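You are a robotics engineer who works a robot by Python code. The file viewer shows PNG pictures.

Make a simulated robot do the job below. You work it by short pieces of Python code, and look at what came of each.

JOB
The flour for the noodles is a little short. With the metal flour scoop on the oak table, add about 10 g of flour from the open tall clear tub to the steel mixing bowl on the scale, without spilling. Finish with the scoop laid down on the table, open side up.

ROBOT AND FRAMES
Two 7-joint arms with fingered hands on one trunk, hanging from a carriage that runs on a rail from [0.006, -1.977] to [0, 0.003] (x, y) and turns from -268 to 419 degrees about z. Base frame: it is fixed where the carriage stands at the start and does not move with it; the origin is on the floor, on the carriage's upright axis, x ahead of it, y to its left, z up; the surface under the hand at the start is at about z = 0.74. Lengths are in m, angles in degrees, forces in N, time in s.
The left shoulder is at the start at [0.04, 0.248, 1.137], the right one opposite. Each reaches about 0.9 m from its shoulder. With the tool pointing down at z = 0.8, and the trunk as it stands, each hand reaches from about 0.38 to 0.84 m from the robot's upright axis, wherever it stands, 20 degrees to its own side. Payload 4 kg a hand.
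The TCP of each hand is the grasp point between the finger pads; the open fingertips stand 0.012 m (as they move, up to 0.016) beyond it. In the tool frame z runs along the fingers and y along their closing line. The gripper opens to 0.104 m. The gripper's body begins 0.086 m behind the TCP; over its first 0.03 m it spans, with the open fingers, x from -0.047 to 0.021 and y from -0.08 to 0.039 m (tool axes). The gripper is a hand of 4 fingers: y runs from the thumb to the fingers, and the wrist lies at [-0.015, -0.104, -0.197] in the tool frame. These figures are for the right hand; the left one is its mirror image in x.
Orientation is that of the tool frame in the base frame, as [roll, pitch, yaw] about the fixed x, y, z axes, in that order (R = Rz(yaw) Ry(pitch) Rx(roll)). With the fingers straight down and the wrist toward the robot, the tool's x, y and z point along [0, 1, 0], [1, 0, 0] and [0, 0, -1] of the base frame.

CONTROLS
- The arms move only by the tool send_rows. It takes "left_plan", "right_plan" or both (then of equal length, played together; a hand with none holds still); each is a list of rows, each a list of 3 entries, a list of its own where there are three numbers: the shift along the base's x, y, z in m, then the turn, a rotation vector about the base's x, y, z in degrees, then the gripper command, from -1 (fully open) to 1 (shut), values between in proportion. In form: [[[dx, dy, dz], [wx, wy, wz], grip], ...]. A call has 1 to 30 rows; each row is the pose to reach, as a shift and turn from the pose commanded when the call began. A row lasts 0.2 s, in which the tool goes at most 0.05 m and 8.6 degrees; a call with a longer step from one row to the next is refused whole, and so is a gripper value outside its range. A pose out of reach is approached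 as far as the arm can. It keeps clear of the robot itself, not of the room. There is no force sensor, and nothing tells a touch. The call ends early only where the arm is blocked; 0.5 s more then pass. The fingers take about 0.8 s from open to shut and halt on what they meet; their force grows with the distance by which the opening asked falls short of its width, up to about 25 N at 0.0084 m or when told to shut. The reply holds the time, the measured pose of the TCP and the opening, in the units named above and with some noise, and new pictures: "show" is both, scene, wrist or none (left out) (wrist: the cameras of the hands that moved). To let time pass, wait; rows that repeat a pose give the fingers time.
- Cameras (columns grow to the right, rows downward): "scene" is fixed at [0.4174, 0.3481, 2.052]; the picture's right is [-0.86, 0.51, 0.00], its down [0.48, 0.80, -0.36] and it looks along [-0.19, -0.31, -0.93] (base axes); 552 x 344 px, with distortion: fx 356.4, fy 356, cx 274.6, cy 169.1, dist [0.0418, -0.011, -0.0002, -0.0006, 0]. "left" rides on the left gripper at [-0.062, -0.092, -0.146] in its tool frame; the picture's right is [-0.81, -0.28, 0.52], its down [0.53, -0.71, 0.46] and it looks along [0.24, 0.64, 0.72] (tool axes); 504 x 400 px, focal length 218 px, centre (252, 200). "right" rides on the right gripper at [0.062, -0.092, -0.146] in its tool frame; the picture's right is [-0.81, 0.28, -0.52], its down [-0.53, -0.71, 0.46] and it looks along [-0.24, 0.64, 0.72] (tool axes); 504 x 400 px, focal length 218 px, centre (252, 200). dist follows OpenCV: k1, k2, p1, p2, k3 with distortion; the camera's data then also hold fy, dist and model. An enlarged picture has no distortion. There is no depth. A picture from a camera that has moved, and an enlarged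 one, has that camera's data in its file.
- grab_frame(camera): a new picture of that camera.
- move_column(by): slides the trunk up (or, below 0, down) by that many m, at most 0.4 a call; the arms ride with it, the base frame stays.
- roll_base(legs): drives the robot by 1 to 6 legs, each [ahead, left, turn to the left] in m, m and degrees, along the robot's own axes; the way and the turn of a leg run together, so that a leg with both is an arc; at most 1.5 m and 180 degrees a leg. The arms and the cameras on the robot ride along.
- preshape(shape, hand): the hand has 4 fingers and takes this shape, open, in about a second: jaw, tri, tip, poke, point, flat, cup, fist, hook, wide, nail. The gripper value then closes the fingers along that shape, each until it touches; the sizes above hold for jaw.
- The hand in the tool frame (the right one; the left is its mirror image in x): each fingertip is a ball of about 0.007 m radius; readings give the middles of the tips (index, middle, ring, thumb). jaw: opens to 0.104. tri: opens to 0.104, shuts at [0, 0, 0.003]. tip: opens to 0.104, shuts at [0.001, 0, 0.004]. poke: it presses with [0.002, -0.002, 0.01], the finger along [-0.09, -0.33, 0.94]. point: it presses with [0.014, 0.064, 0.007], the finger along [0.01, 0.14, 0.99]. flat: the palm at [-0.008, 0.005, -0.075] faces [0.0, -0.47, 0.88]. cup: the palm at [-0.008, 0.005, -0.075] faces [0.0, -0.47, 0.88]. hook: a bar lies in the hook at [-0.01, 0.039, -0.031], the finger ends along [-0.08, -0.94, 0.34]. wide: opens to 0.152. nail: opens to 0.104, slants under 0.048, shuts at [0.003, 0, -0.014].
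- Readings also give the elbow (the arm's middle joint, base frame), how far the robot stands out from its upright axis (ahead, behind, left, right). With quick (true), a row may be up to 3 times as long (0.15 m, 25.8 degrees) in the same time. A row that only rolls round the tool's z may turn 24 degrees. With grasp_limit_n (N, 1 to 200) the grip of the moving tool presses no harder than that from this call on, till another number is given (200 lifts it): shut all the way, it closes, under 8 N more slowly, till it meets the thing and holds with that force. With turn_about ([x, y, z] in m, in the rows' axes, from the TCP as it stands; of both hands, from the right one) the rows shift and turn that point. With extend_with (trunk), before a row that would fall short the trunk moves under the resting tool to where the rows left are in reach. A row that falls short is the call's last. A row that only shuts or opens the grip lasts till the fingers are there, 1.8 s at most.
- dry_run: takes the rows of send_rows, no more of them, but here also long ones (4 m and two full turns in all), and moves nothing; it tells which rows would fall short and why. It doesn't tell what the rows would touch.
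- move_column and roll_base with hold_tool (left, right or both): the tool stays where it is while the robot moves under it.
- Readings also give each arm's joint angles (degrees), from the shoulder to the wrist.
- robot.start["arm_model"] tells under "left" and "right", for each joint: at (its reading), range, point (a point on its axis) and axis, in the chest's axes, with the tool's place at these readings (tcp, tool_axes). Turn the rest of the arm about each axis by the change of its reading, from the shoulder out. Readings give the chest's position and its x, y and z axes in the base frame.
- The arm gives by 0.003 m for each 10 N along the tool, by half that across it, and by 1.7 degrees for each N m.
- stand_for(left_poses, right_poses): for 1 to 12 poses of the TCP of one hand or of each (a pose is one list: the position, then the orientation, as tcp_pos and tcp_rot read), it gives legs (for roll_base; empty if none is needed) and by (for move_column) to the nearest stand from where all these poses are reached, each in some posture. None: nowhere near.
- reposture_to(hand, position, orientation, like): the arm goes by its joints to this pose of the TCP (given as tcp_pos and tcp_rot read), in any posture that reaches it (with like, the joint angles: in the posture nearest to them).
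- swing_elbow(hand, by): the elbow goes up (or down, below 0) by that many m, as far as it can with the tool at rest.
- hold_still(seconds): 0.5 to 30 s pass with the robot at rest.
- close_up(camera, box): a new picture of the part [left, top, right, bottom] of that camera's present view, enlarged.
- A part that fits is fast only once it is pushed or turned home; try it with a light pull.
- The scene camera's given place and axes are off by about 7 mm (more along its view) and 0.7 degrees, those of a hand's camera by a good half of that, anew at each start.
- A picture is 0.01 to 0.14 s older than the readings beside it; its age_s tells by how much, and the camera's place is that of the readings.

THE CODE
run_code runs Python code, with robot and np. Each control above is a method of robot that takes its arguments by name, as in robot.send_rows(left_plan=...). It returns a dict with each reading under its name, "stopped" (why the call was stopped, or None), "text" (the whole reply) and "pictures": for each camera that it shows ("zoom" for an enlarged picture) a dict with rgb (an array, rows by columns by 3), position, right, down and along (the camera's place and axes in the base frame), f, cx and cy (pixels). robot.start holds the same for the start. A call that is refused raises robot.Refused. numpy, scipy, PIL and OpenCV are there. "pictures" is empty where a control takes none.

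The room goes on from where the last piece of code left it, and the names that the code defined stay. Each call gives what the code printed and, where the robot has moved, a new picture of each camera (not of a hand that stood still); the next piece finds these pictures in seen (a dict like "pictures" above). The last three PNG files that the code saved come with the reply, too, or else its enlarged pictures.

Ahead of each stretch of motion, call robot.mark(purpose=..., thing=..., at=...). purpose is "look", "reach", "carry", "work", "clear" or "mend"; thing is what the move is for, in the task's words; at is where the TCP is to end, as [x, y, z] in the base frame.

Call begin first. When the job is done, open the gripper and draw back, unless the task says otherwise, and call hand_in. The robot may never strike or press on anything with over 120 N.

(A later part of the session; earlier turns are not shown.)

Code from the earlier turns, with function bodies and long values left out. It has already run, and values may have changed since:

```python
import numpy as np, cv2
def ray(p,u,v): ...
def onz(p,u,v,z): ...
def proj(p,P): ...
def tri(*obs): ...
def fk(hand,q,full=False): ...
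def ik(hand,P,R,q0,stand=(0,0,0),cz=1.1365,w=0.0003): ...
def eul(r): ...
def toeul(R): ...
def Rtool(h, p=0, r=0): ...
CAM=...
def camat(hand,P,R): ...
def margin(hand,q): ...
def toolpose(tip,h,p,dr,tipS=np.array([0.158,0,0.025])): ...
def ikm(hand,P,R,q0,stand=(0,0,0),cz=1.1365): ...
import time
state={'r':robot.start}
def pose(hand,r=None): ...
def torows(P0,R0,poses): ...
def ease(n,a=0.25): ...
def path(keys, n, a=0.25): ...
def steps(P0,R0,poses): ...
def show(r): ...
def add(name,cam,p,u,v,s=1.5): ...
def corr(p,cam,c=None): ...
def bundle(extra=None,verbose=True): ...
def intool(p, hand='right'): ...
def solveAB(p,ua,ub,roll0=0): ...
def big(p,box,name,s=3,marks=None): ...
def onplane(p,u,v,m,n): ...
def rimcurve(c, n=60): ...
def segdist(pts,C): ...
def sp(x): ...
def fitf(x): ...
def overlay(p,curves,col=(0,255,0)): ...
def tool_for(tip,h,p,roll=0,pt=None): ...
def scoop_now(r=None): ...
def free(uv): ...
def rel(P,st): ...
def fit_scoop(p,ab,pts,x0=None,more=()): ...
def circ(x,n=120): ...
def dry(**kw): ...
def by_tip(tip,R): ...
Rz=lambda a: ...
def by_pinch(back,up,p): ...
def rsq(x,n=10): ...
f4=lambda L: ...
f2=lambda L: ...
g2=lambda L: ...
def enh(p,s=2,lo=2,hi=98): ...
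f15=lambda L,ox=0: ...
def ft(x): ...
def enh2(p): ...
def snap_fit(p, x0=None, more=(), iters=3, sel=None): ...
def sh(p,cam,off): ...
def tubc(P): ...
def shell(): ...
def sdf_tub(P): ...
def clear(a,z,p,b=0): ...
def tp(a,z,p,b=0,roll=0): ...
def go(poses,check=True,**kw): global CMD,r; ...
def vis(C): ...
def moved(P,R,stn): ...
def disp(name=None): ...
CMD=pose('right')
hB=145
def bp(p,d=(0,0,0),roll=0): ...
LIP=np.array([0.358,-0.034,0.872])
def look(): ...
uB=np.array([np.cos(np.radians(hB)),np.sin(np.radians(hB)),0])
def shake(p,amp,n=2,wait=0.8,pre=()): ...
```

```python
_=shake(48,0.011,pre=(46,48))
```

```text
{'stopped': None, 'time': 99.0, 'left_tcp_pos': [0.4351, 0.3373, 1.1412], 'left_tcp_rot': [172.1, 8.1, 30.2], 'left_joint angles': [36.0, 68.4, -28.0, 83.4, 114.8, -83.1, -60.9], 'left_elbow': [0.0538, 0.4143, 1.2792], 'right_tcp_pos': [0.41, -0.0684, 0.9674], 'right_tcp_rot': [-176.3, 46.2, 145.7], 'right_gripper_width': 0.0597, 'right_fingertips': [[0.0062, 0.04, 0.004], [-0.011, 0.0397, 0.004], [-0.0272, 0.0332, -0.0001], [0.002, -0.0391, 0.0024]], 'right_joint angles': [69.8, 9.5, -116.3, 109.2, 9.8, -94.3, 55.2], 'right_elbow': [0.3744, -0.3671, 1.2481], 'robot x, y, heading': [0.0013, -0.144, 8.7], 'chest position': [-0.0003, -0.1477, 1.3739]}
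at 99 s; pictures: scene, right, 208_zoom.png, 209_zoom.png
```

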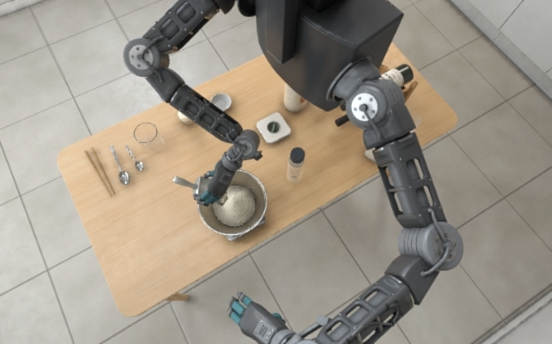

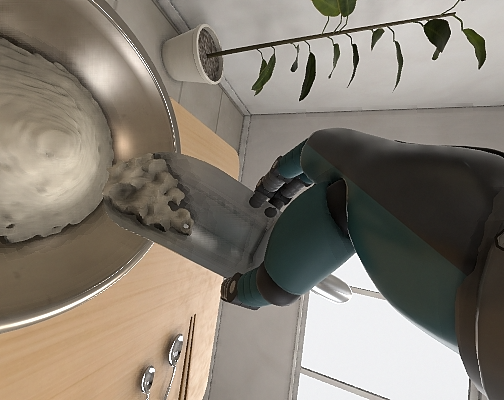

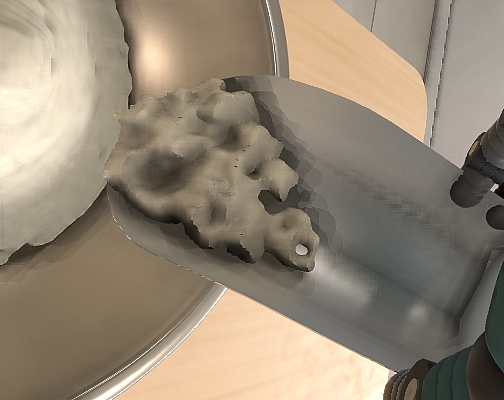

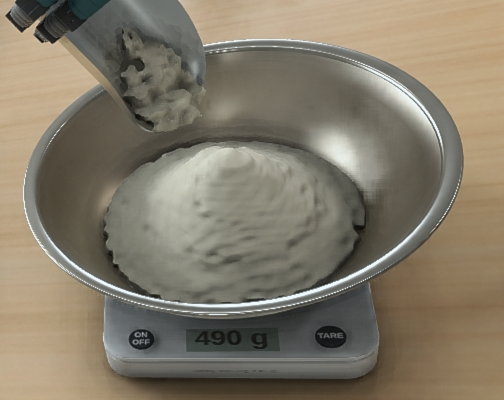

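```python
_=shake(50,0.011,pre=(50,))
```

```text
{'stopped': None, 'time': 101.0, 'left_tcp_pos': [0.435, 0.3373, 1.1412], 'left_tcp_rot': [172.1, 8.1, 30.2], 'left_joint angles': [36.0, 68.4, -28.0, 83.4, 114.8, -83.1, -60.9], 'left_elbow': [0.0538, 0.4143, 1.2792], 'right_tcp_pos': [0.4075, -0.0662, 0.9705], 'right_tcp_rot': [-176.1, 48.2, 145.8], 'right_gripper_width': 0.0598, 'right_fingertips': [[0.0062, 0.04, 0.004], [-0.011, 0.0397, 0.004], [-0.0268, 0.0343, 0.0002], [0.002, -0.0391, 0.0024]], 'right_joint angles': [69.8, 7.9, -116.8, 108.7, 9.5, -96.6, 54.8], 'right_elbow': [0.3758, -0.359, 1.2488], 'robot x, y, heading': [0.0013, -0.144, 8.7], 'chest position': [-0.0003, -0.1476, 1.3734]}
at 101 s; pictures: scene, right, 212_zoom.png, 213_zoom.png
```

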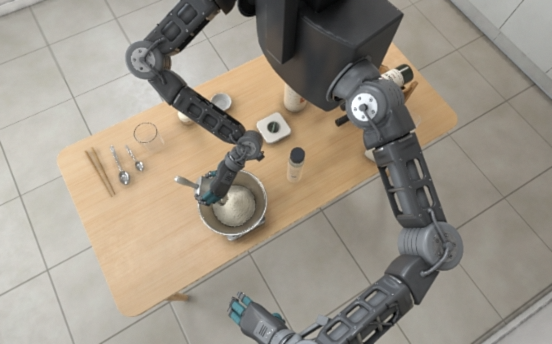

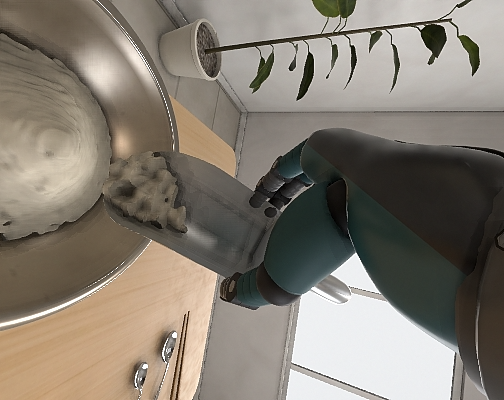

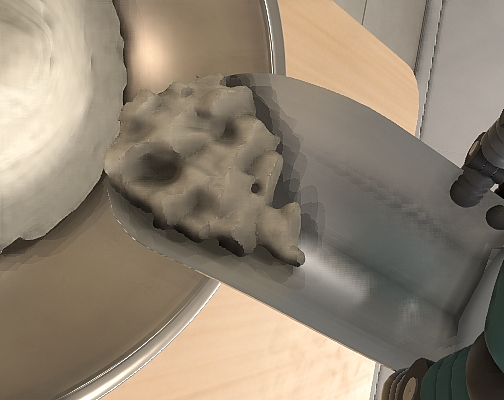

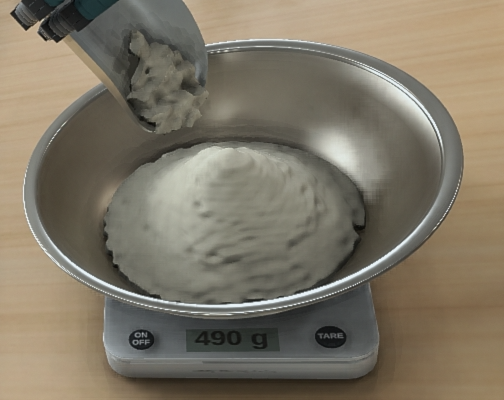

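```python
_=shake(50,0.013,n=3)
```

```text
{'stopped': None, 'time': 103.0, 'left_tcp_pos': [0.435, 0.3372, 1.1411], 'left_tcp_rot': [172.1, 8.1, 30.2], 'left_joint angles': [36.0, 68.4, -28.0, 83.4, 114.8, -83.1, -60.9], 'left_elbow': [0.0538, 0.4143, 1.2792], 'right_tcp_pos': [0.4074, -0.0666, 0.9687], 'right_tcp_rot': [-176.1, 48.2, 145.8], 'right_gripper_width': 0.0598, 'right_fingertips': [[0.0062, 0.04, 0.004], [-0.011, 0.0397, 0.004], [-0.0269, 0.0331, -0.0001], [0.002, -0.0391, 0.0024]], 'right_joint angles': [69.4, 8.2, -116.6, 108.6, 9.0, -96.5, 54.5], 'right_elbow': [0.3744, -0.3622, 1.245], 'robot x, y, heading': [0.0013, -0.144, 8.7], 'chest position': [0.002, -0.1466, 1.374]}
at 103 s; pictures: scene, 216_zoom.png, 217_zoom.png
```

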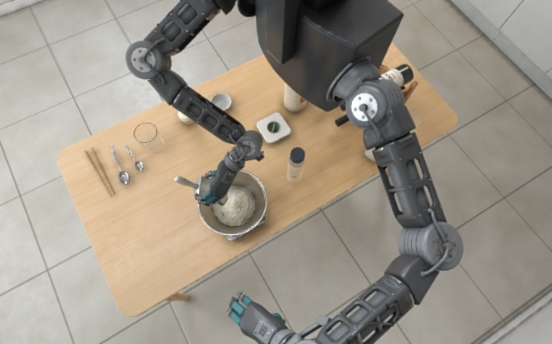

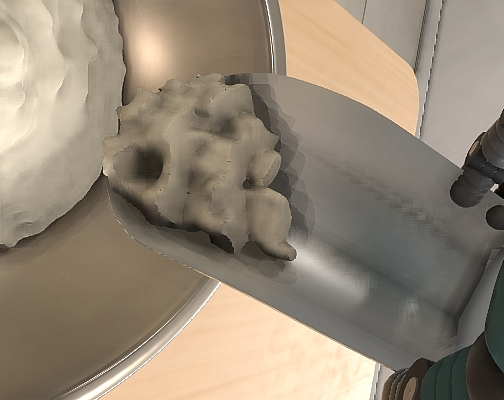

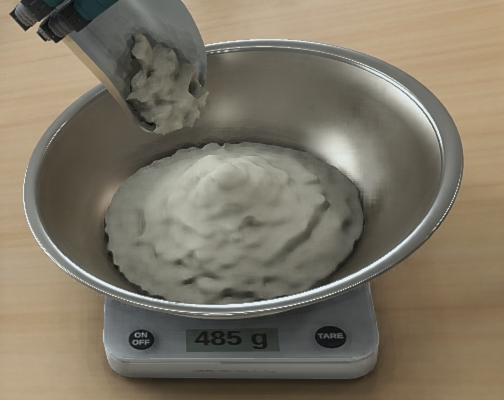

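```python
r=robot.hold_still(seconds=2.0); state['r']=r; print(r['time'])
_=look()
```

```text
105.2
at 105 s; pictures: scene, 220_zoom.png, 221_zoom.png
```

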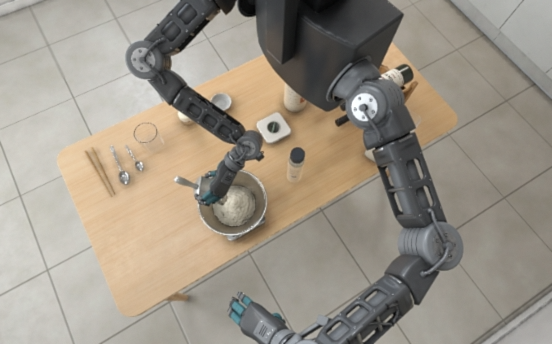

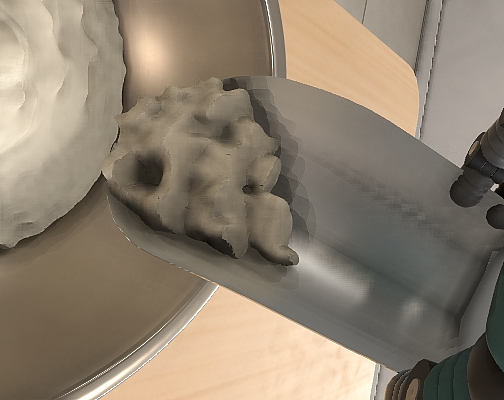

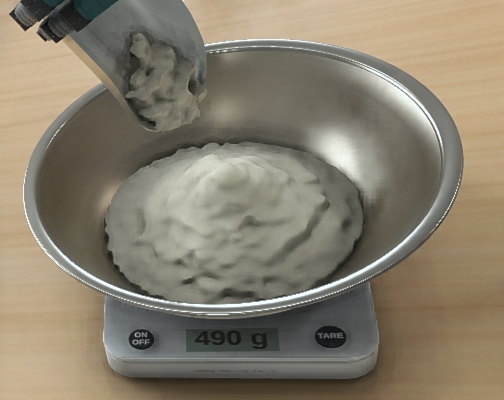

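```python
_=shake(53,0.012,n=2,pre=(51.5,53),wait=1.5)
```

```text
{'stopped': None, 'time': 107.1, 'left_tcp_pos': [0.4351, 0.3373, 1.1411], 'left_tcp_rot': [172.1, 8.1, 30.2], 'left_joint angles': [36.0, 68.4, -28.0, 83.4, 114.8, -83.1, -60.9], 'left_elbow': [0.0538, 0.4143, 1.2792], 'right_tcp_pos': [0.4022, -0.0633, 0.9724], 'right_tcp_rot': [-176.2, 51.1, 145.5], 'right_gripper_width': 0.0598, 'right_fingertips': [[0.0062, 0.04, 0.004], [-0.0107, 0.0398, 0.0037], [-0.0271, 0.034, 0.0007], [0.0002, -0.0378, 0.0032]], 'right_joint angles': [69.0, 5.9, -117.7, 107.7, 8.0, -99.7, 54.2], 'right_elbow': [0.3734, -0.3489, 1.2421], 'robot x, y, heading': [0.0013, -0.144, 8.7], 'chest position': [0.002, -0.1465, 1.3744]}
at 107 s; pictures: scene, right, 224_zoom.png, 225_zoom.png
```

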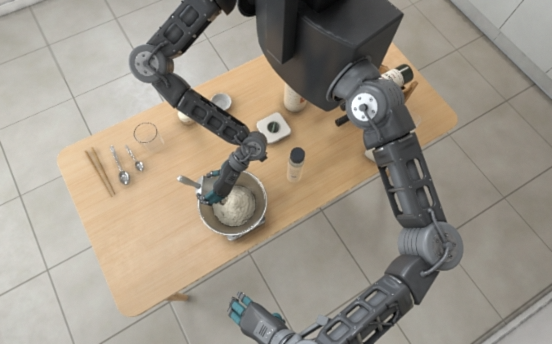

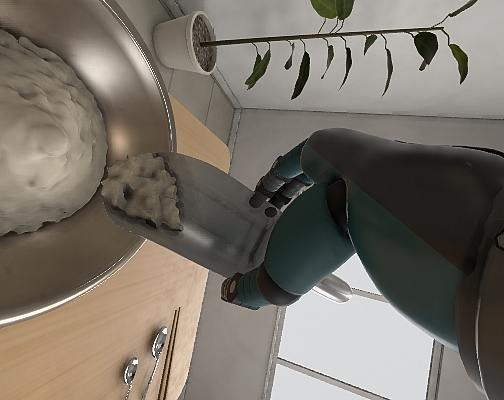

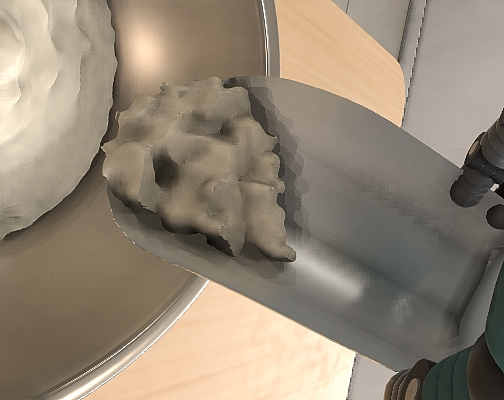

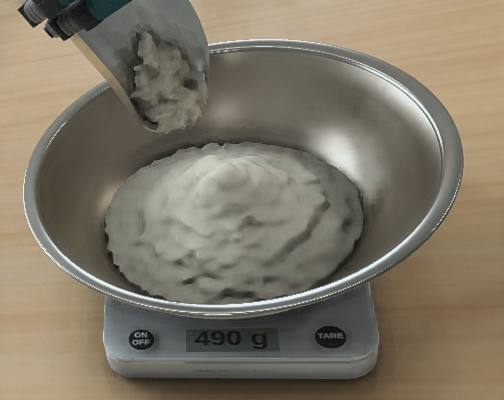

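```python
def hshake(p,amp,n=2,wait=1.5,pre=()):
    ps=[bp(x) for x in pre]
    for i in range(n): ps+=[bp(p,uB*amp),bp(p,-uB*amp)]
    ps.append(bp(p))
    go(ps,check=False); time.sleep(wait); return look()
_=hshake(53,0.012)
```

```text
{'stopped': None, 'time': 108.7, 'left_tcp_pos': [0.435, 0.3372, 1.1411], 'left_tcp_rot': [172.1, 8.1, 30.2], 'left_joint angles': [35.9, 68.3, -28.0, 83.4, 114.8, -83.0, -61.0], 'left_elbow': [0.0567, 0.4143, 1.2818], 'right_tcp_pos': [0.4035, -0.0632, 0.9719], 'right_tcp_rot': [-176.2, 51.1, 145.5], 'right_gripper_width': 0.0598, 'right_fingertips': [[0.0062, 0.04, 0.004], [-0.0107, 0.0398, 0.0037], [-0.0271, 0.034, 0.0007], [0.0016, -0.0391, 0.0032]], 'right_joint angles': [69.1, 5.7, -117.8, 107.4, 8.1, -99.5, 54.3], 'right_elbow': [0.3742, -0.3457, 1.2448], 'robot x, y, heading': [0.0013, -0.144, 8.7], 'chest position': [0.0001, -0.1471, 1.3752]}
at 109 s; pictures: scene, 228_zoom.png, 229_zoom.png
```

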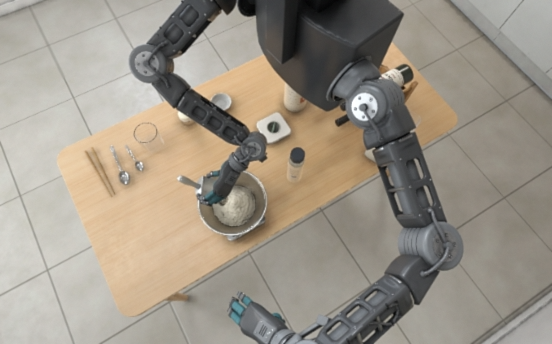

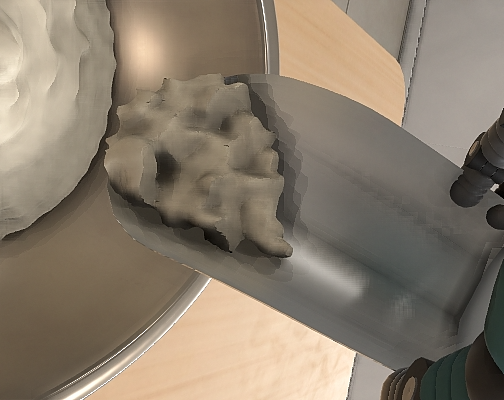

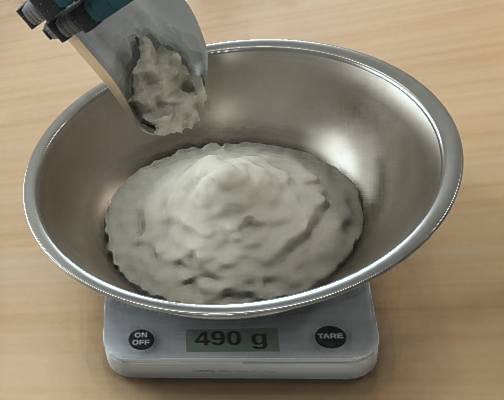

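```python
_=hshake(55,0.017,pre=(55,))
```

```text
{'stopped': None, 'time': 110.5, 'left_tcp_pos': [0.4352, 0.3372, 1.1413], 'left_tcp_rot': [172.0, 8.1, 30.4], 'left_joint angles': [36.1, 68.4, -27.9, 83.5, 114.8, -83.2, -60.7], 'left_elbow': [0.0562, 0.4149, 1.2768], 'right_tcp_pos': [0.4002, -0.062, 0.9729], 'right_tcp_rot': [-176.2, 53.2, 145.6], 'right_gripper_width': 0.0599, 'right_fingertips': [[0.0062, 0.04, 0.004], [-0.0107, 0.0398, 0.0037], [-0.0278, 0.0333, 0.0], [0.0016, -0.0391, 0.0032]], 'right_joint angles': [69.6, 4.0, -118.8, 107.0, 8.4, -101.6, 54.4], 'right_elbow': [0.374, -0.3372, 1.2451], 'robot x, y, heading': [0.0013, -0.144, 8.7], 'chest position': [0.0002, -0.1477, 1.3722]}
at 111 s; pictures: scene, right, 232_zoom.png, 233_zoom.png
```

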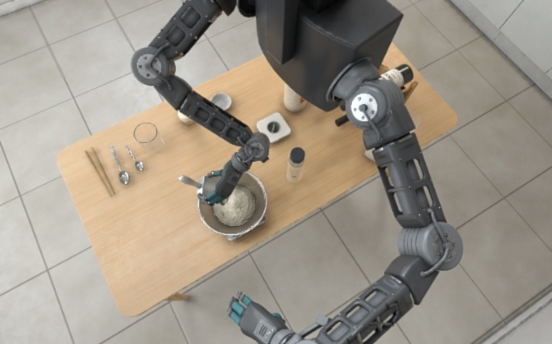

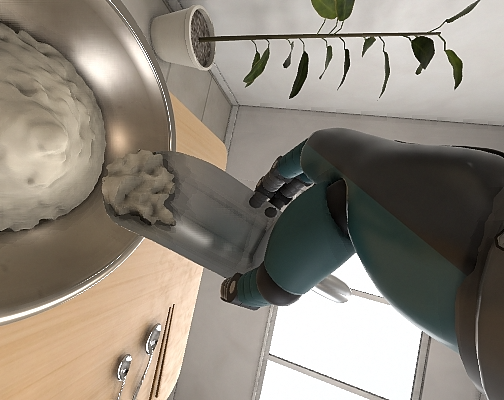

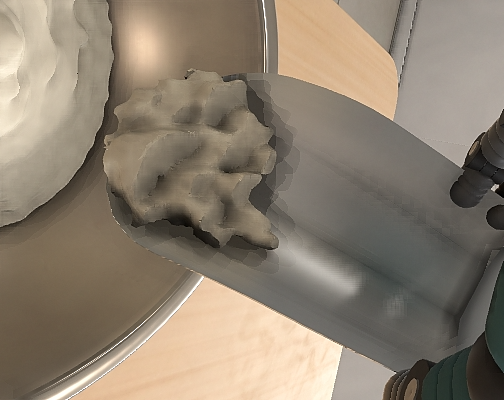

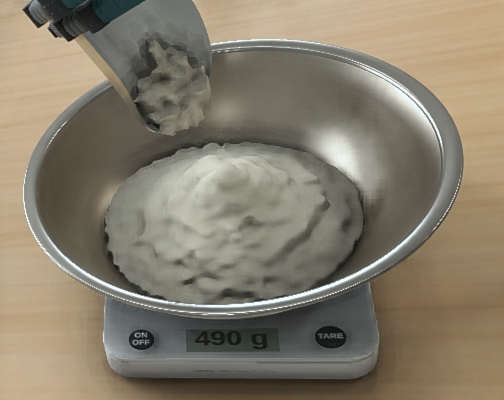

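```python
_=hshake(57,0.017,pre=(57,))
```

```text
{'stopped': None, 'time': 112.3, 'left_tcp_pos': [0.4352, 0.3372, 1.1411], 'left_tcp_rot': [172.0, 8.1, 30.4], 'left_joint angles': [36.0, 68.4, -28.0, 83.4, 114.8, -83.1, -60.9], 'left_elbow': [0.058, 0.4122, 1.2825], 'right_tcp_pos': [0.397, -0.0597, 0.9744], 'right_tcp_rot': [-175.4, 55.1, 146.1], 'right_gripper_width': 0.0598, 'right_fingertips': [[0.0062, 0.04, 0.004], [-0.0107, 0.0398, 0.0037], [-0.027, 0.0326, -0.0002], [0.0016, -0.0391, 0.0032]], 'right_joint angles': [69.0, 2.5, -119.3, 105.9, 7.9, -103.3, 53.5], 'right_elbow': [0.3694, -0.3302, 1.2423], 'robot x, y, heading': [0.0013, -0.144, 8.7], 'chest position': [-0.0009, -0.1462, 1.3732]}
at 112 s; pictures: scene, 236_zoom.png, 237_zoom.png
```

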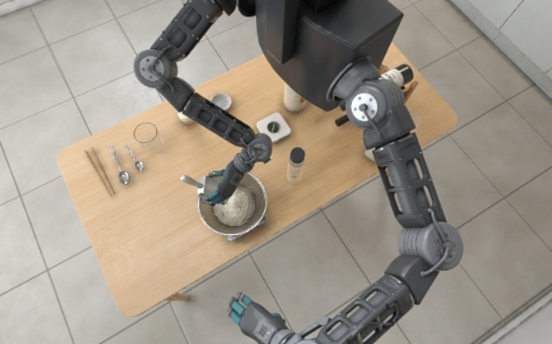

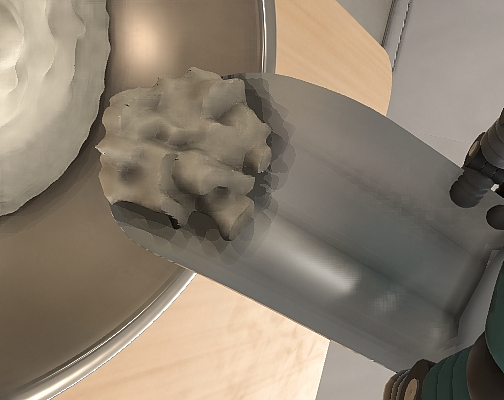

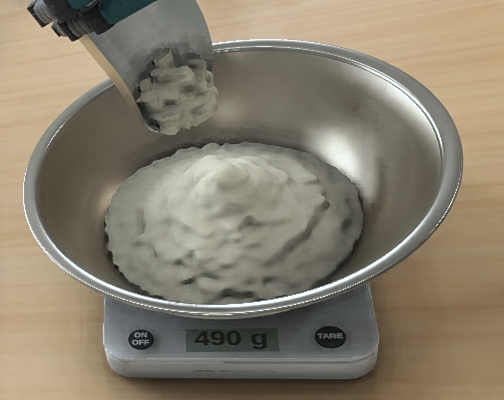

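```python
_=hshake(59,0.017,pre=(59,))
```

```text
{'stopped': None, 'time': 114.2, 'left_tcp_pos': [0.4352, 0.3373, 1.1414], 'left_tcp_rot': [172.0, 8.1, 30.4], 'left_joint angles': [36.1, 68.4, -28.0, 83.5, 114.8, -83.1, -60.8], 'left_elbow': [0.058, 0.4122, 1.2825], 'right_tcp_pos': [0.3951, -0.0581, 0.9783], 'right_tcp_rot': [-175.6, 57.3, 146.0], 'right_gripper_width': 0.0598, 'right_fingertips': [[0.0062, 0.04, 0.004], [-0.0107, 0.0398, 0.0037], [-0.0275, 0.0325, -0.0007], [0.0016, -0.0391, 0.0032]], 'right_joint angles': [66.8, 2.5, -118.0, 105.4, 4.8, -105.5, 50.6], 'right_elbow': [0.3636, -0.3286, 1.2313], 'robot x, y, heading': [0.0013, -0.1439, 8.7], 'chest position': [-0.0009, -0.1462, 1.3727]}
at 115 s; pictures: scene, right, 240_zoom.png, 241_zoom.png
```

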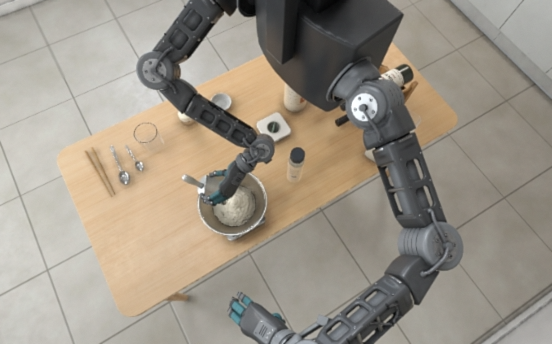

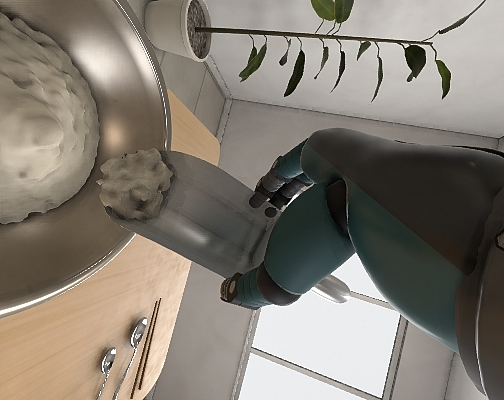

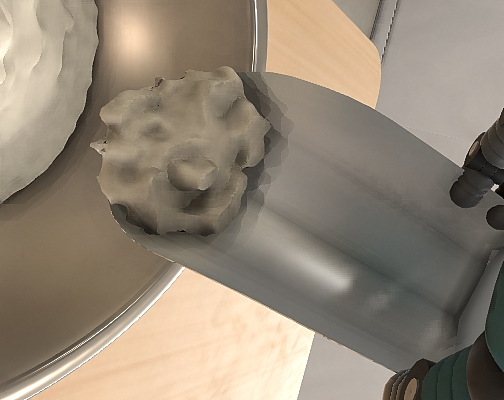

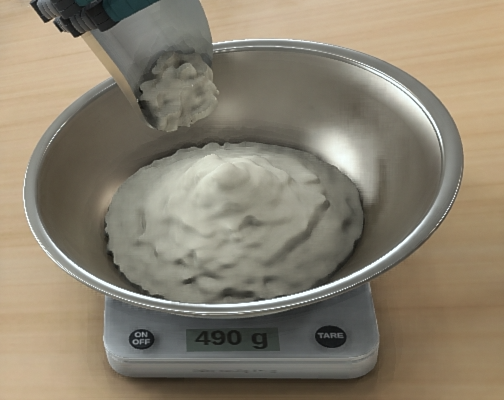

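```python
if dry(right_plan=torows(*CMD,[bp(61),bp(63),bp(63,uB*0.017),bp(63,-uB*0.017),bp(66),bp(69),bp(72)])): pass
_=hshake(63,0.017,pre=(61,63))
```

```text
every row is in reach
right fingertips at the last pose, as 
{'stopped': None, 'time': 116.5, 'left_tcp_pos': [0.4352, 0.3372, 1.1412], 'left_tcp_rot': [172.0, 8.1, 30.4], 'left_joint angles': [36.0, 68.4, -28.0, 83.4, 114.8, -83.1, -60.9], 'left_elbow': [0.058, 0.4122, 1.2825], 'right_tcp_pos': [0.3897, -0.0553, 0.9802], 'right_tcp_rot': [-175.9, 61.2, 145.7], 'right_gripper_width': 0.0597, 'right_fingertips': [[0.0062, 0.04, 0.004], [-0.0107, 0.0398, 0.0037], [-0.0275, 0.0325, -0.0007], [0.0016, -0.04, 0.0023]], 'right_joint angles': [62.8, 1.3, -117.1, 103.4, -0.7, -108.9, 46.4], 'right_elbow': [0.3547, -0.3235, 1.2127], 'robot x, y, heading': [0.0013, -0.144, 8.7], 'chest position': [-0.0009, -0.1463, 1.3734]}
at 117 s; pictures: scene, right, 245_zoom.png, 246_zoom.png
```

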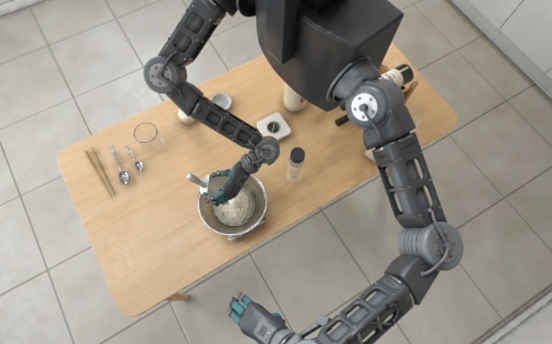

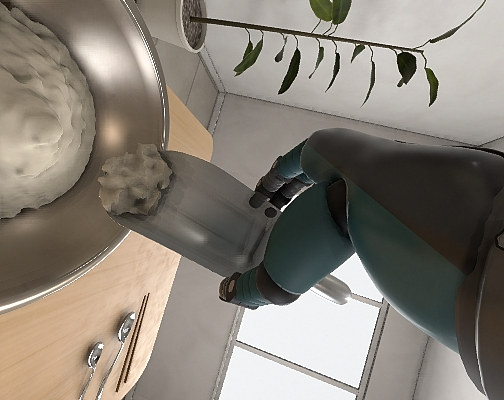

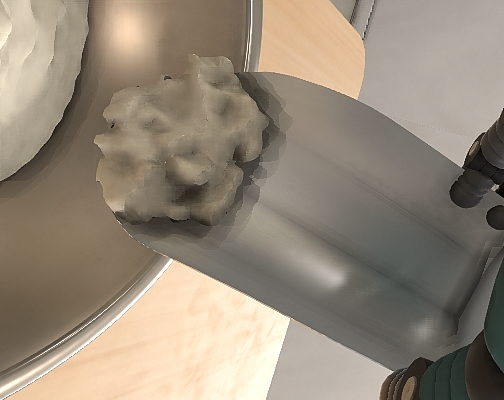

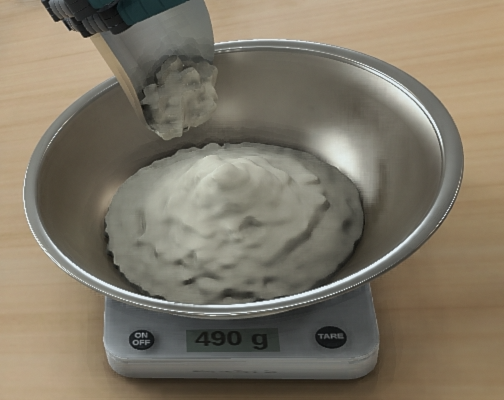

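```python
_=hshake(66,0.017,pre=(64.5,66))
```

```text
{'stopped': None, 'time': 118.6, 'left_tcp_pos': [0.4346, 0.3373, 1.1409], 'left_tcp_rot': [172.0, 8.3, 30.3], 'left_joint angles': [35.9, 68.4, -28.0, 83.4, 114.8, -83.1, -60.9], 'left_elbow': [0.058, 0.4122, 1.2825], 'right_tcp_pos': [0.3844, -0.0504, 0.9799], 'right_tcp_rot': [-175.3, 63.9, 146.2], 'right_gripper_width': 0.0598, 'right_fingertips': [[0.0062, 0.04, 0.004], [-0.0107, 0.0398, 0.0037], [-0.0267, 0.0321, -0.0004], [0.0008, -0.0388, 0.0019]], 'right_joint angles': [44.0, 5.7, -102.8, 101.1, -23.9, -106.9, 26.8], 'right_elbow': [0.2969, -0.3526, 1.1335], 'robot x, y, heading': [0.0012, -0.144, 8.7], 'chest position': [-0.0013, -0.1461, 1.3737]}
at 119 s; pictures: scene, right, 249_zoom.png, 250_zoom.png
```

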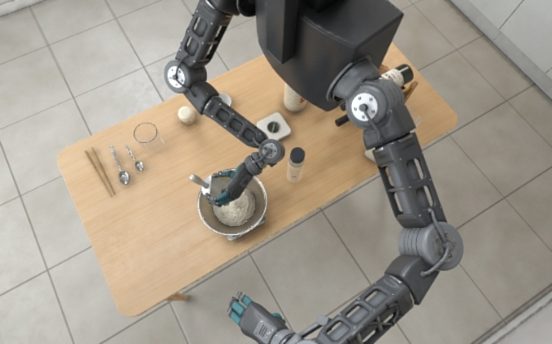

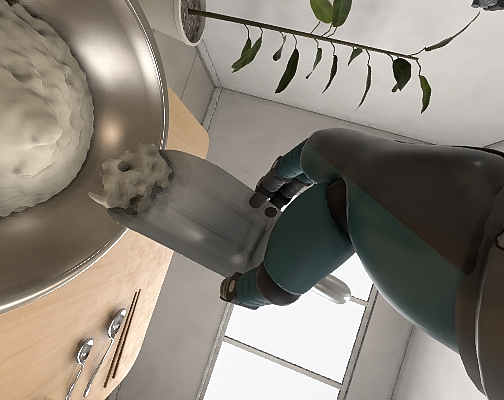

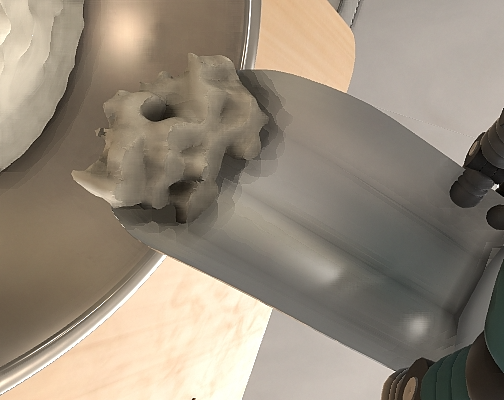

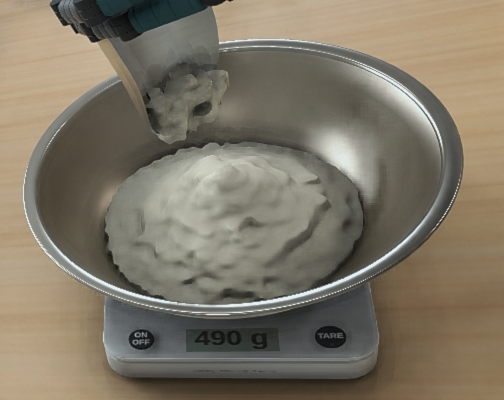

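```python
ps=[bp(67.5),bp(69),bp(69,uB*0.017),bp(69,-uB*0.017),bp(69,uB*0.017),bp(69,-uB*0.017),bp(69)]
if go(ps): time.sleep(1.5); _=look()
```

```text
every row is in reach
right fingertips at the last pose, as 
{'stopped': None, 'time': 120.9, 'left_tcp_pos': [0.4353, 0.3372, 1.1412], 'left_tcp_rot': [172.0, 8.1, 30.2], 'left_joint angles': [36.0, 68.4, -28.0, 83.4, 114.8, -83.1, -60.9], 'left_elbow': [0.058, 0.4122, 1.2825], 'right_tcp_pos': [0.3782, -0.047, 0.9831], 'right_tcp_rot': [-175.8, 67.1, 145.8], 'right_gripper_width': 0.0595, 'right_fingertips': [[0.0062, 0.04, 0.004], [-0.0107, 0.0398, 0.0037], [-0.0267, 0.0321, -0.0004], [0.0007, -0.0384, 0.0035]], 'right_joint angles': [29.8, 6.0, -92.1, 99.7, -41.3, -101.6, 14.6], 'right_elbow': [0.2365, -0.3642, 1.0906], 'robot x, y, heading': [0.0013, -0.144, 8.7], 'chest position': [-0.0008, -0.1462, 1.3733]}
at 122 s; pictures: scene, right, 254_zoom.png, 255_zoom.png
```

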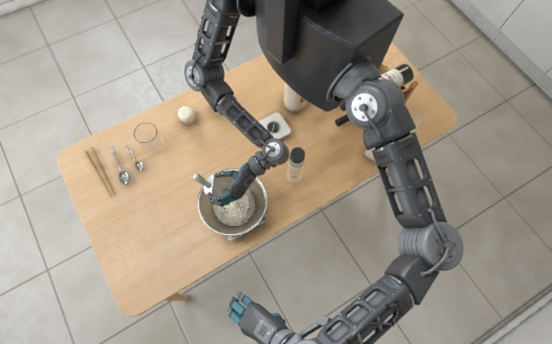

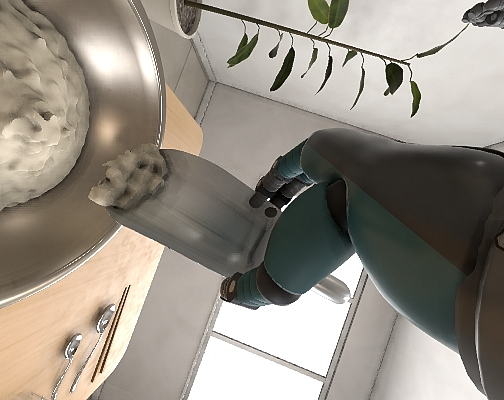

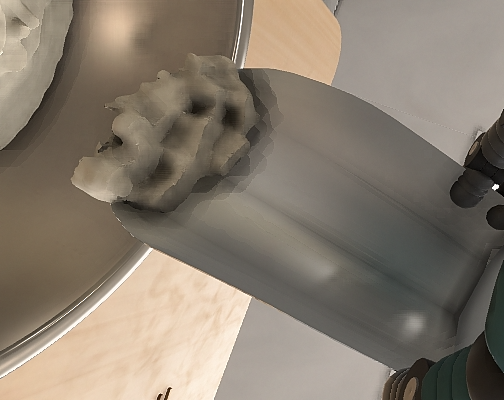

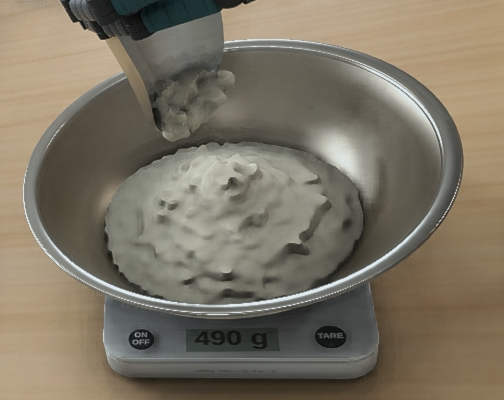

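```python
r=robot.hold_still(seconds=1.5); state['r']=r; print(r['time'])
_=look()
```

```text
123.3
at 123 s; pictures: scene, 258_zoom.png, 259_zoom.png
```

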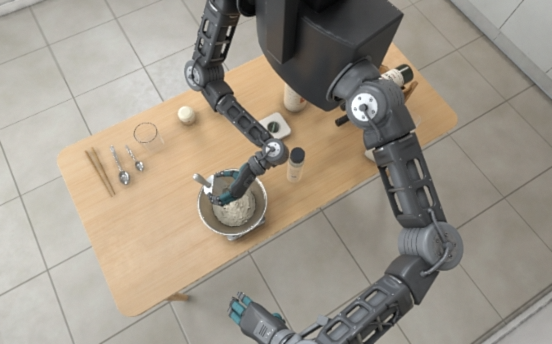

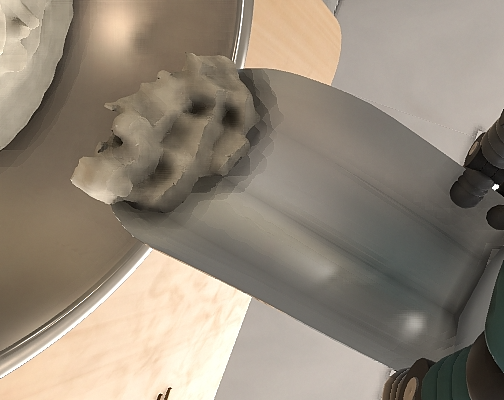

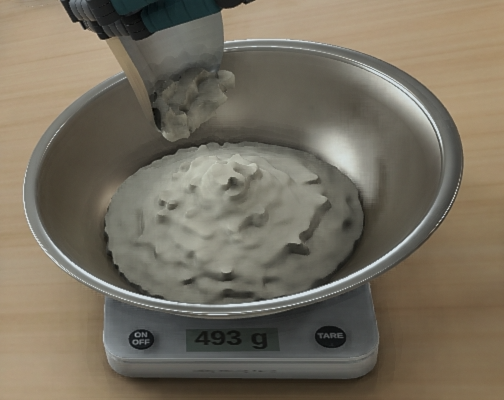

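```python
def dose(p,amp=0.017,n=2,pre=()):
    ps=[bp(x) for x in pre]
    for i in range(n): ps+=[bp(p,uB*amp),bp(p,-uB*amp)]
    ps.append(bp(p))
    if go(ps):
        state['r']=robot.hold_still(seconds=2.0); return look()
_=dose(69)
```

```text
every row is in reach
right fingertips at the last pose, as 
{'stopped': None, 'time': 124.9, 'left_tcp_pos': [0.4347, 0.3372, 1.141], 'left_tcp_rot': [172.0, 8.1, 30.2], 'left_joint angles': [36.0, 68.4, -28.0, 83.4, 114.8, -83.1, -60.9], 'left_elbow': [0.058, 0.4122, 1.2825], 'right_tcp_pos': [0.3772, -0.0467, 0.9818], 'right_tcp_rot': [-175.8, 67.1, 145.8], 'right_gripper_width': 0.0595, 'right_fingertips': [[0.0062, 0.04, 0.004], [-0.0107, 0.0398, 0.0037], [-0.0267, 0.0321, -0.0004], [0.0007, -0.0384, 0.0035]], 'right_joint angles': [29.1, 6.0, -91.6, 99.5, -42.0, -101.2, 14.3], 'right_elbow': [0.2335, -0.3685, 1.0892], 'robot x, y, heading': [0.0013, -0.144, 8.7], 'chest position': [-0.0013, -0.1462, 1.3733]}
at 127 s; pictures: scene, 264_zoom.png, 265_zoom.png
```

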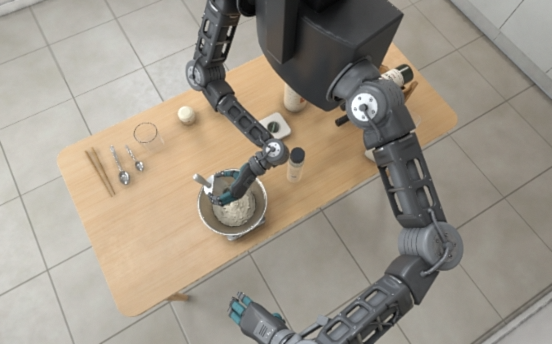

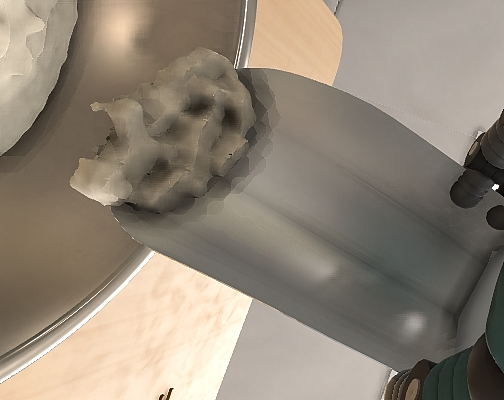

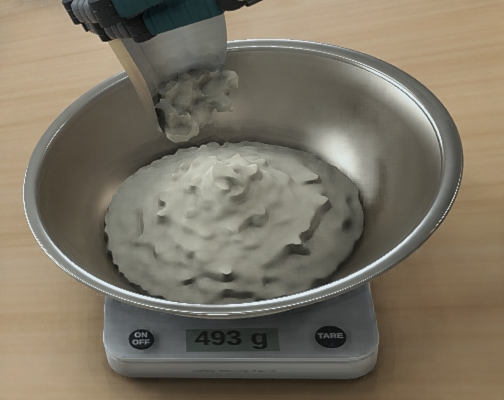

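```python
_=dose(72,pre=(70.5,72))
```

```text
every row is in reach
right fingertips at the last pose, as 
{'stopped': None, 'time': 128.8, 'left_tcp_pos': [0.4352, 0.3373, 1.1412], 'left_tcp_rot': [172.0, 8.1, 30.2], 'left_joint angles': [36.0, 68.4, -28.0, 83.4, 114.8, -83.1, -60.8], 'left_elbow': [0.058, 0.4122, 1.2825], 'right_tcp_pos': [0.3746, -0.0432, 0.9839], 'right_tcp_rot': [-174.5, 70.1, 147.1], 'right_gripper_width': 0.0598, 'right_fingertips': [[0.0062, 0.04, 0.004], [-0.0107, 0.0398, 0.0037], [-0.0274, 0.0329, -0.0003], [0.0011, -0.0394, 0.0033]], 'right_joint angles': [26.3, 4.6, -90.5, 97.6, -47.0, -100.5, 11.4], 'right_elbow': [0.219, -0.3604, 1.0814], 'robot x, y, heading': [0.0013, -0.144, 8.7], 'chest position': [-0.0009, -0.1462, 1.3728]}
at 131 s; pictures: scene, right, 270_zoom.png, 271_zoom.png
```

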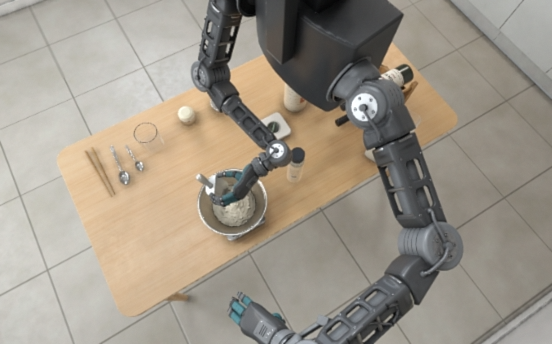

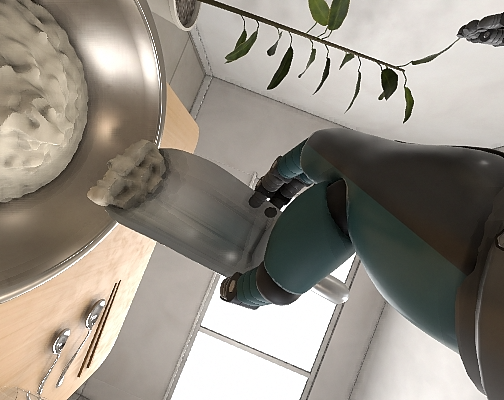

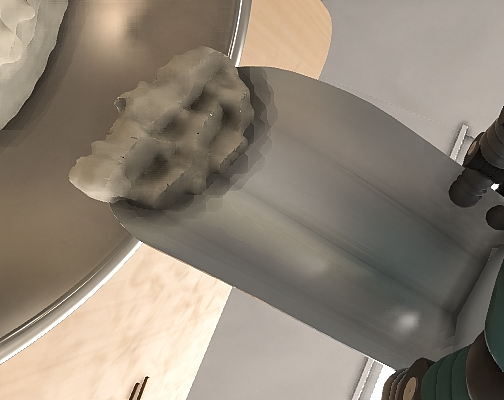

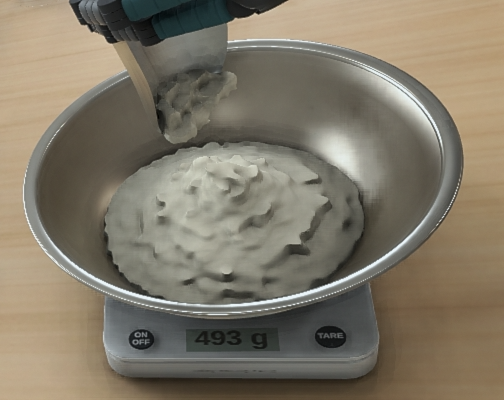

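```python
_=dose(75,amp=0.021,pre=(73.5,75))
```

```text
every row is in reach
right fingertips at the last pose, as 
{'stopped': None, 'time': 132.7, 'left_tcp_pos': [0.4346, 0.3373, 1.141], 'left_tcp_rot': [172.0, 8.1, 30.2], 'left_joint angles': [36.0, 68.4, -28.0, 83.4, 114.8, -83.1, -60.9], 'left_elbow': [0.058, 0.4122, 1.2825], 'right_tcp_pos': [0.3693, -0.0398, 0.9845], 'right_tcp_rot': [-174.7, 73.0, 146.8], 'right_gripper_width': 0.0601, 'right_fingertips': [[0.0066, 0.0396, 0.0033], [-0.0107, 0.0398, 0.0037], [-0.0286, 0.0334, 0.0001], [0.0009, -0.0386, 0.0027]], 'right_joint angles': [23.2, 3.5, -89.5, 95.5, -52.5, -99.5, 9.5], 'right_elbow': [0.2025, -0.3538, 1.0723], 'robot x, y, heading': [0.0013, -0.144, 8.7], 'chest position': [-0.0013, -0.1461, 1.3735]}
at 135 s; pictures: scene, right, 276_zoom.png, 277_zoom.png
```

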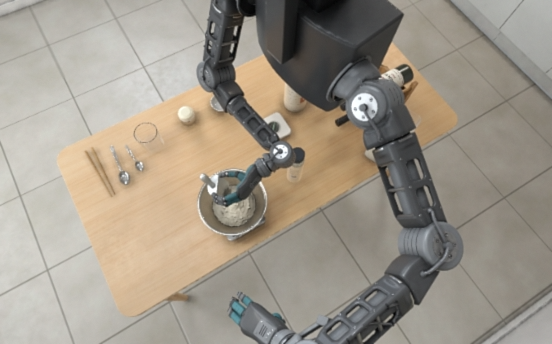

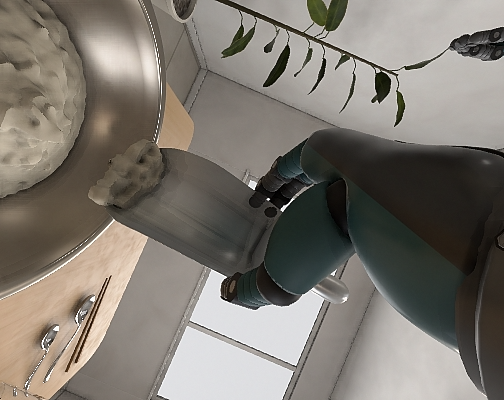

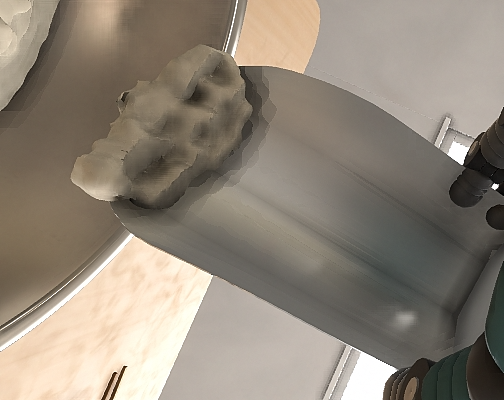

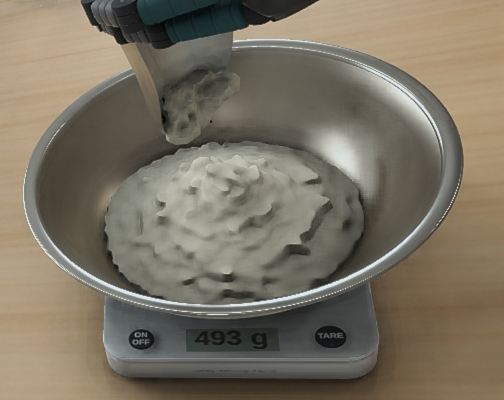

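```python
stn=state['r']['robot x, y, heading']; BOT=np.array([0.086,-0.015])
for hh in (145,158,170):
    q=np.array(state['r']['right_joint angles'])
    for p in (78,85,92,100):
        P,R=tool_for(LIP+[0.008,0,0.003],hh,p); q,e,er,pts=ikm('right',P,R,q,stand=stn,cz=1.373); cam=P+R@CAM['right']['pos']; w=pts[5]
        print(hh,p,round(margin('right',q)),round(e,4),'cam',cam.round(3),round(np.linalg.norm(cam[:2]-BOT),3),'wrist',w.round(3),round(np.linalg.norm(w[:2]-BOT),3),'elbow',pts[3].round(2))
```

```text
145 78 24 0.0 cam [ 0.192 -0.011  0.966] 0.106 wrist [0.161 0.    1.053] 0.076 elbow [ 0.12 -0.35  1.05]
145 85 21 0.0 cam [ 0.184 -0.006  0.946] 0.098 wrist [0.144 0.012 1.029] 0.064 elbow [ 0.11 -0.34  1.05]
145 92 19 0.0 cam [ 0.177 -0.001  0.925] 0.092 wrist [0.13  0.022 1.002] 0.057 elbow [ 0.1  -0.33  1.05]
145 100 16 0.0 cam [0.173 0.002 0.901] 0.089 wrist [0.117 0.03  0.97 ] 0.055 elbow [ 0.09 -0.31  1.06]
158 78 33 0.0 cam [ 0.191 -0.051  0.966] 0.111 wrist [ 0.158 -0.047  1.053] 0.079 elbow [ 0.16 -0.4   1.06]
158 85 31 0.0 cam [ 0.182 -0.047  0.946] 0.101 wrist [ 0.139 -0.039  1.029] 0.059 elbow [ 0.13 -0.39  1.05]
158 92 29 0.0 cam [ 0.175 -0.045  0.925] 0.094 wrist [ 0.124 -0.033  1.002] 0.042 elbow [ 0.11 -0.38  1.05]
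158 100 27 0.0 cam [ 0.17  -0.043  0.901] 0.088 wrist [ 0.109 -0.027  0.97 ] 0.026 elbow [ 0.1  -0.37  1.05]
170 78 35 0.0 cam [ 0.198 -0.087  0.966] 0.134 wrist [ 0.166 -0.09   1.053] 0.109 elbow [ 0.21 -0.44  1.08]
170 85 39 0.0 cam [ 0.189 -0.085  0.946] 0.124 wrist [ 0.146 -0.086  1.029] 0.093 elbow [ 0.18 -0.44  1.07]
170 92 39 0.0 cam [ 0.181 -0.084  0.925] 0.118 wrist [ 0.129 -0.083  1.002] 0.081 elbow [ 0.15 -0.43  1.06]
170 100 37 0.0 cam [ 0.176 -0.083  0.901] 0.113 wrist [ 0.113 -0.081  0.97 ] 0.071 elbow [ 0.13 -0.42  1.05]
at 135 s; pictures: none, as the robot has not moved
```

```python
hB=168; uB=np.array([np.cos(np.radians(hB)),np.sin(np.radians(hB)),0]); LIP=np.array([0.374,-0.03,0.873])
ps=path([(*CMD,1),bp(80)],5)
for i in range(2): ps+=[bp(80,uB*0.02),bp(80,-uB*0.02)]
ps.append(bp(80)); print(steps(*CMD,ps))
if go(ps):
    state['r']=robot.hold_still(seconds=2.0); _=look()
```

```text
(np.float64(0.04), np.float64(5.91))
every row is in reach
right fingertips at the last pose, as 
{'stopped': None, 'time': 137.2, 'left_tcp_pos': [0.4354, 0.3373, 1.1414], 'left_tcp_rot': [172.0, 8.1, 30.2], 'left_joint angles': [36.0, 68.4, -28.0, 83.4, 114.8, -83.1, -60.8], 'left_elbow': [0.058, 0.4122, 1.2825], 'right_tcp_pos': [0.378, -0.0277, 0.9843], 'right_tcp_rot': [-173.7, 78.1, 170.9], 'right_gripper_width': 0.0597, 'right_fingertips': [[0.0059, 0.0403, 0.0043], [-0.0107, 0.0398, 0.0037], [-0.0286, 0.0334, 0.0001], [-0.0001, -0.0374, 0.0033]], 'right_joint angles': [30.1, 15.4, -97.3, 104.9, -52.2, -81.9, 8.7], 'right_elbow': [0.2421, -0.4166, 1.0932], 'robot x, y, heading': [0.0013, -0.144, 8.7], 'chest position': [-0.0007, -0.1461, 1.3728]}
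at 139 s; pictures: scene, right, 282_zoom.png, 283_zoom.png
```

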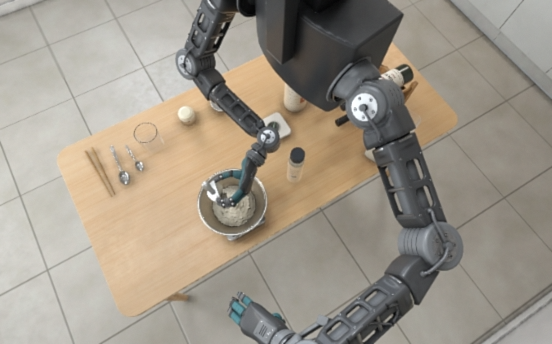

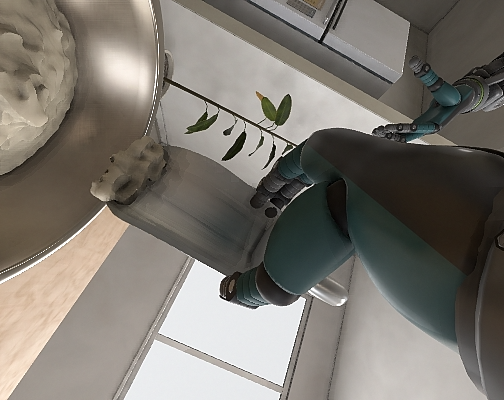

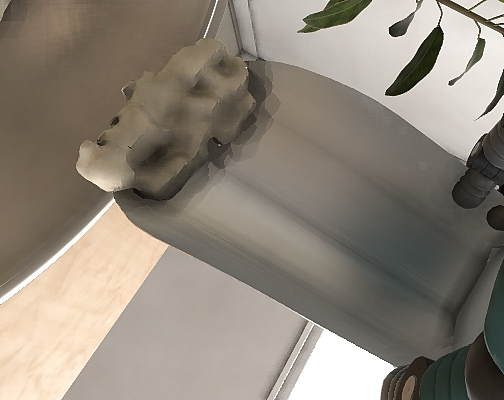

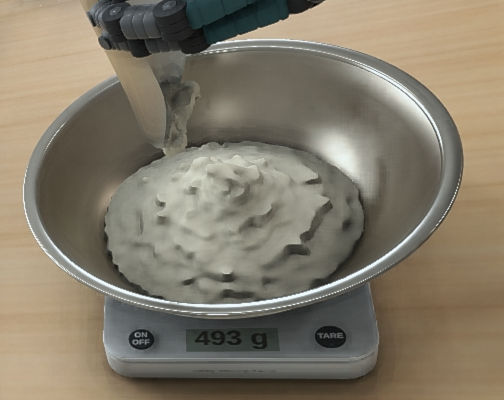

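```python
LIP=np.array([0.380,-0.031,0.873])
_=dose(86,amp=0.015,pre=(82,84,86))
```

```text
every row is in reach
right fingertips at the last pose, as 
{'stopped': None, 'time': 141.3, 'left_tcp_pos': [0.4353, 0.3373, 1.1412], 'left_tcp_rot': [172.0, 8.1, 30.2], 'left_joint angles': [35.9, 68.4, -28.0, 83.4, 114.8, -83.0, -60.9], 'left_elbow': [0.0568, 0.4115, 1.2833], 'right_tcp_pos': [0.3713, -0.0276, 0.986], 'right_tcp_rot': [-170.3, 84.1, 174.3], 'right_gripper_width': 0.0593, 'right_fingertips': [[0.0063, 0.0401, 0.004], [-0.0107, 0.0398, 0.0037], [-0.0275, 0.034, 0.0001], [-0.0003, -0.0379, 0.0036]], 'right_joint angles': [29.4, 14.0, -99.8, 101.6, -58.6, -83.7, 8.9], 'right_elbow': [0.2381, -0.4143, 1.0904], 'robot x, y, heading': [0.0013, -0.144, 8.7], 'chest position': [0.0014, -0.1471, 1.3752]}
at 143 s; pictures: scene, right, 288_zoom.png, 289_zoom.png
```

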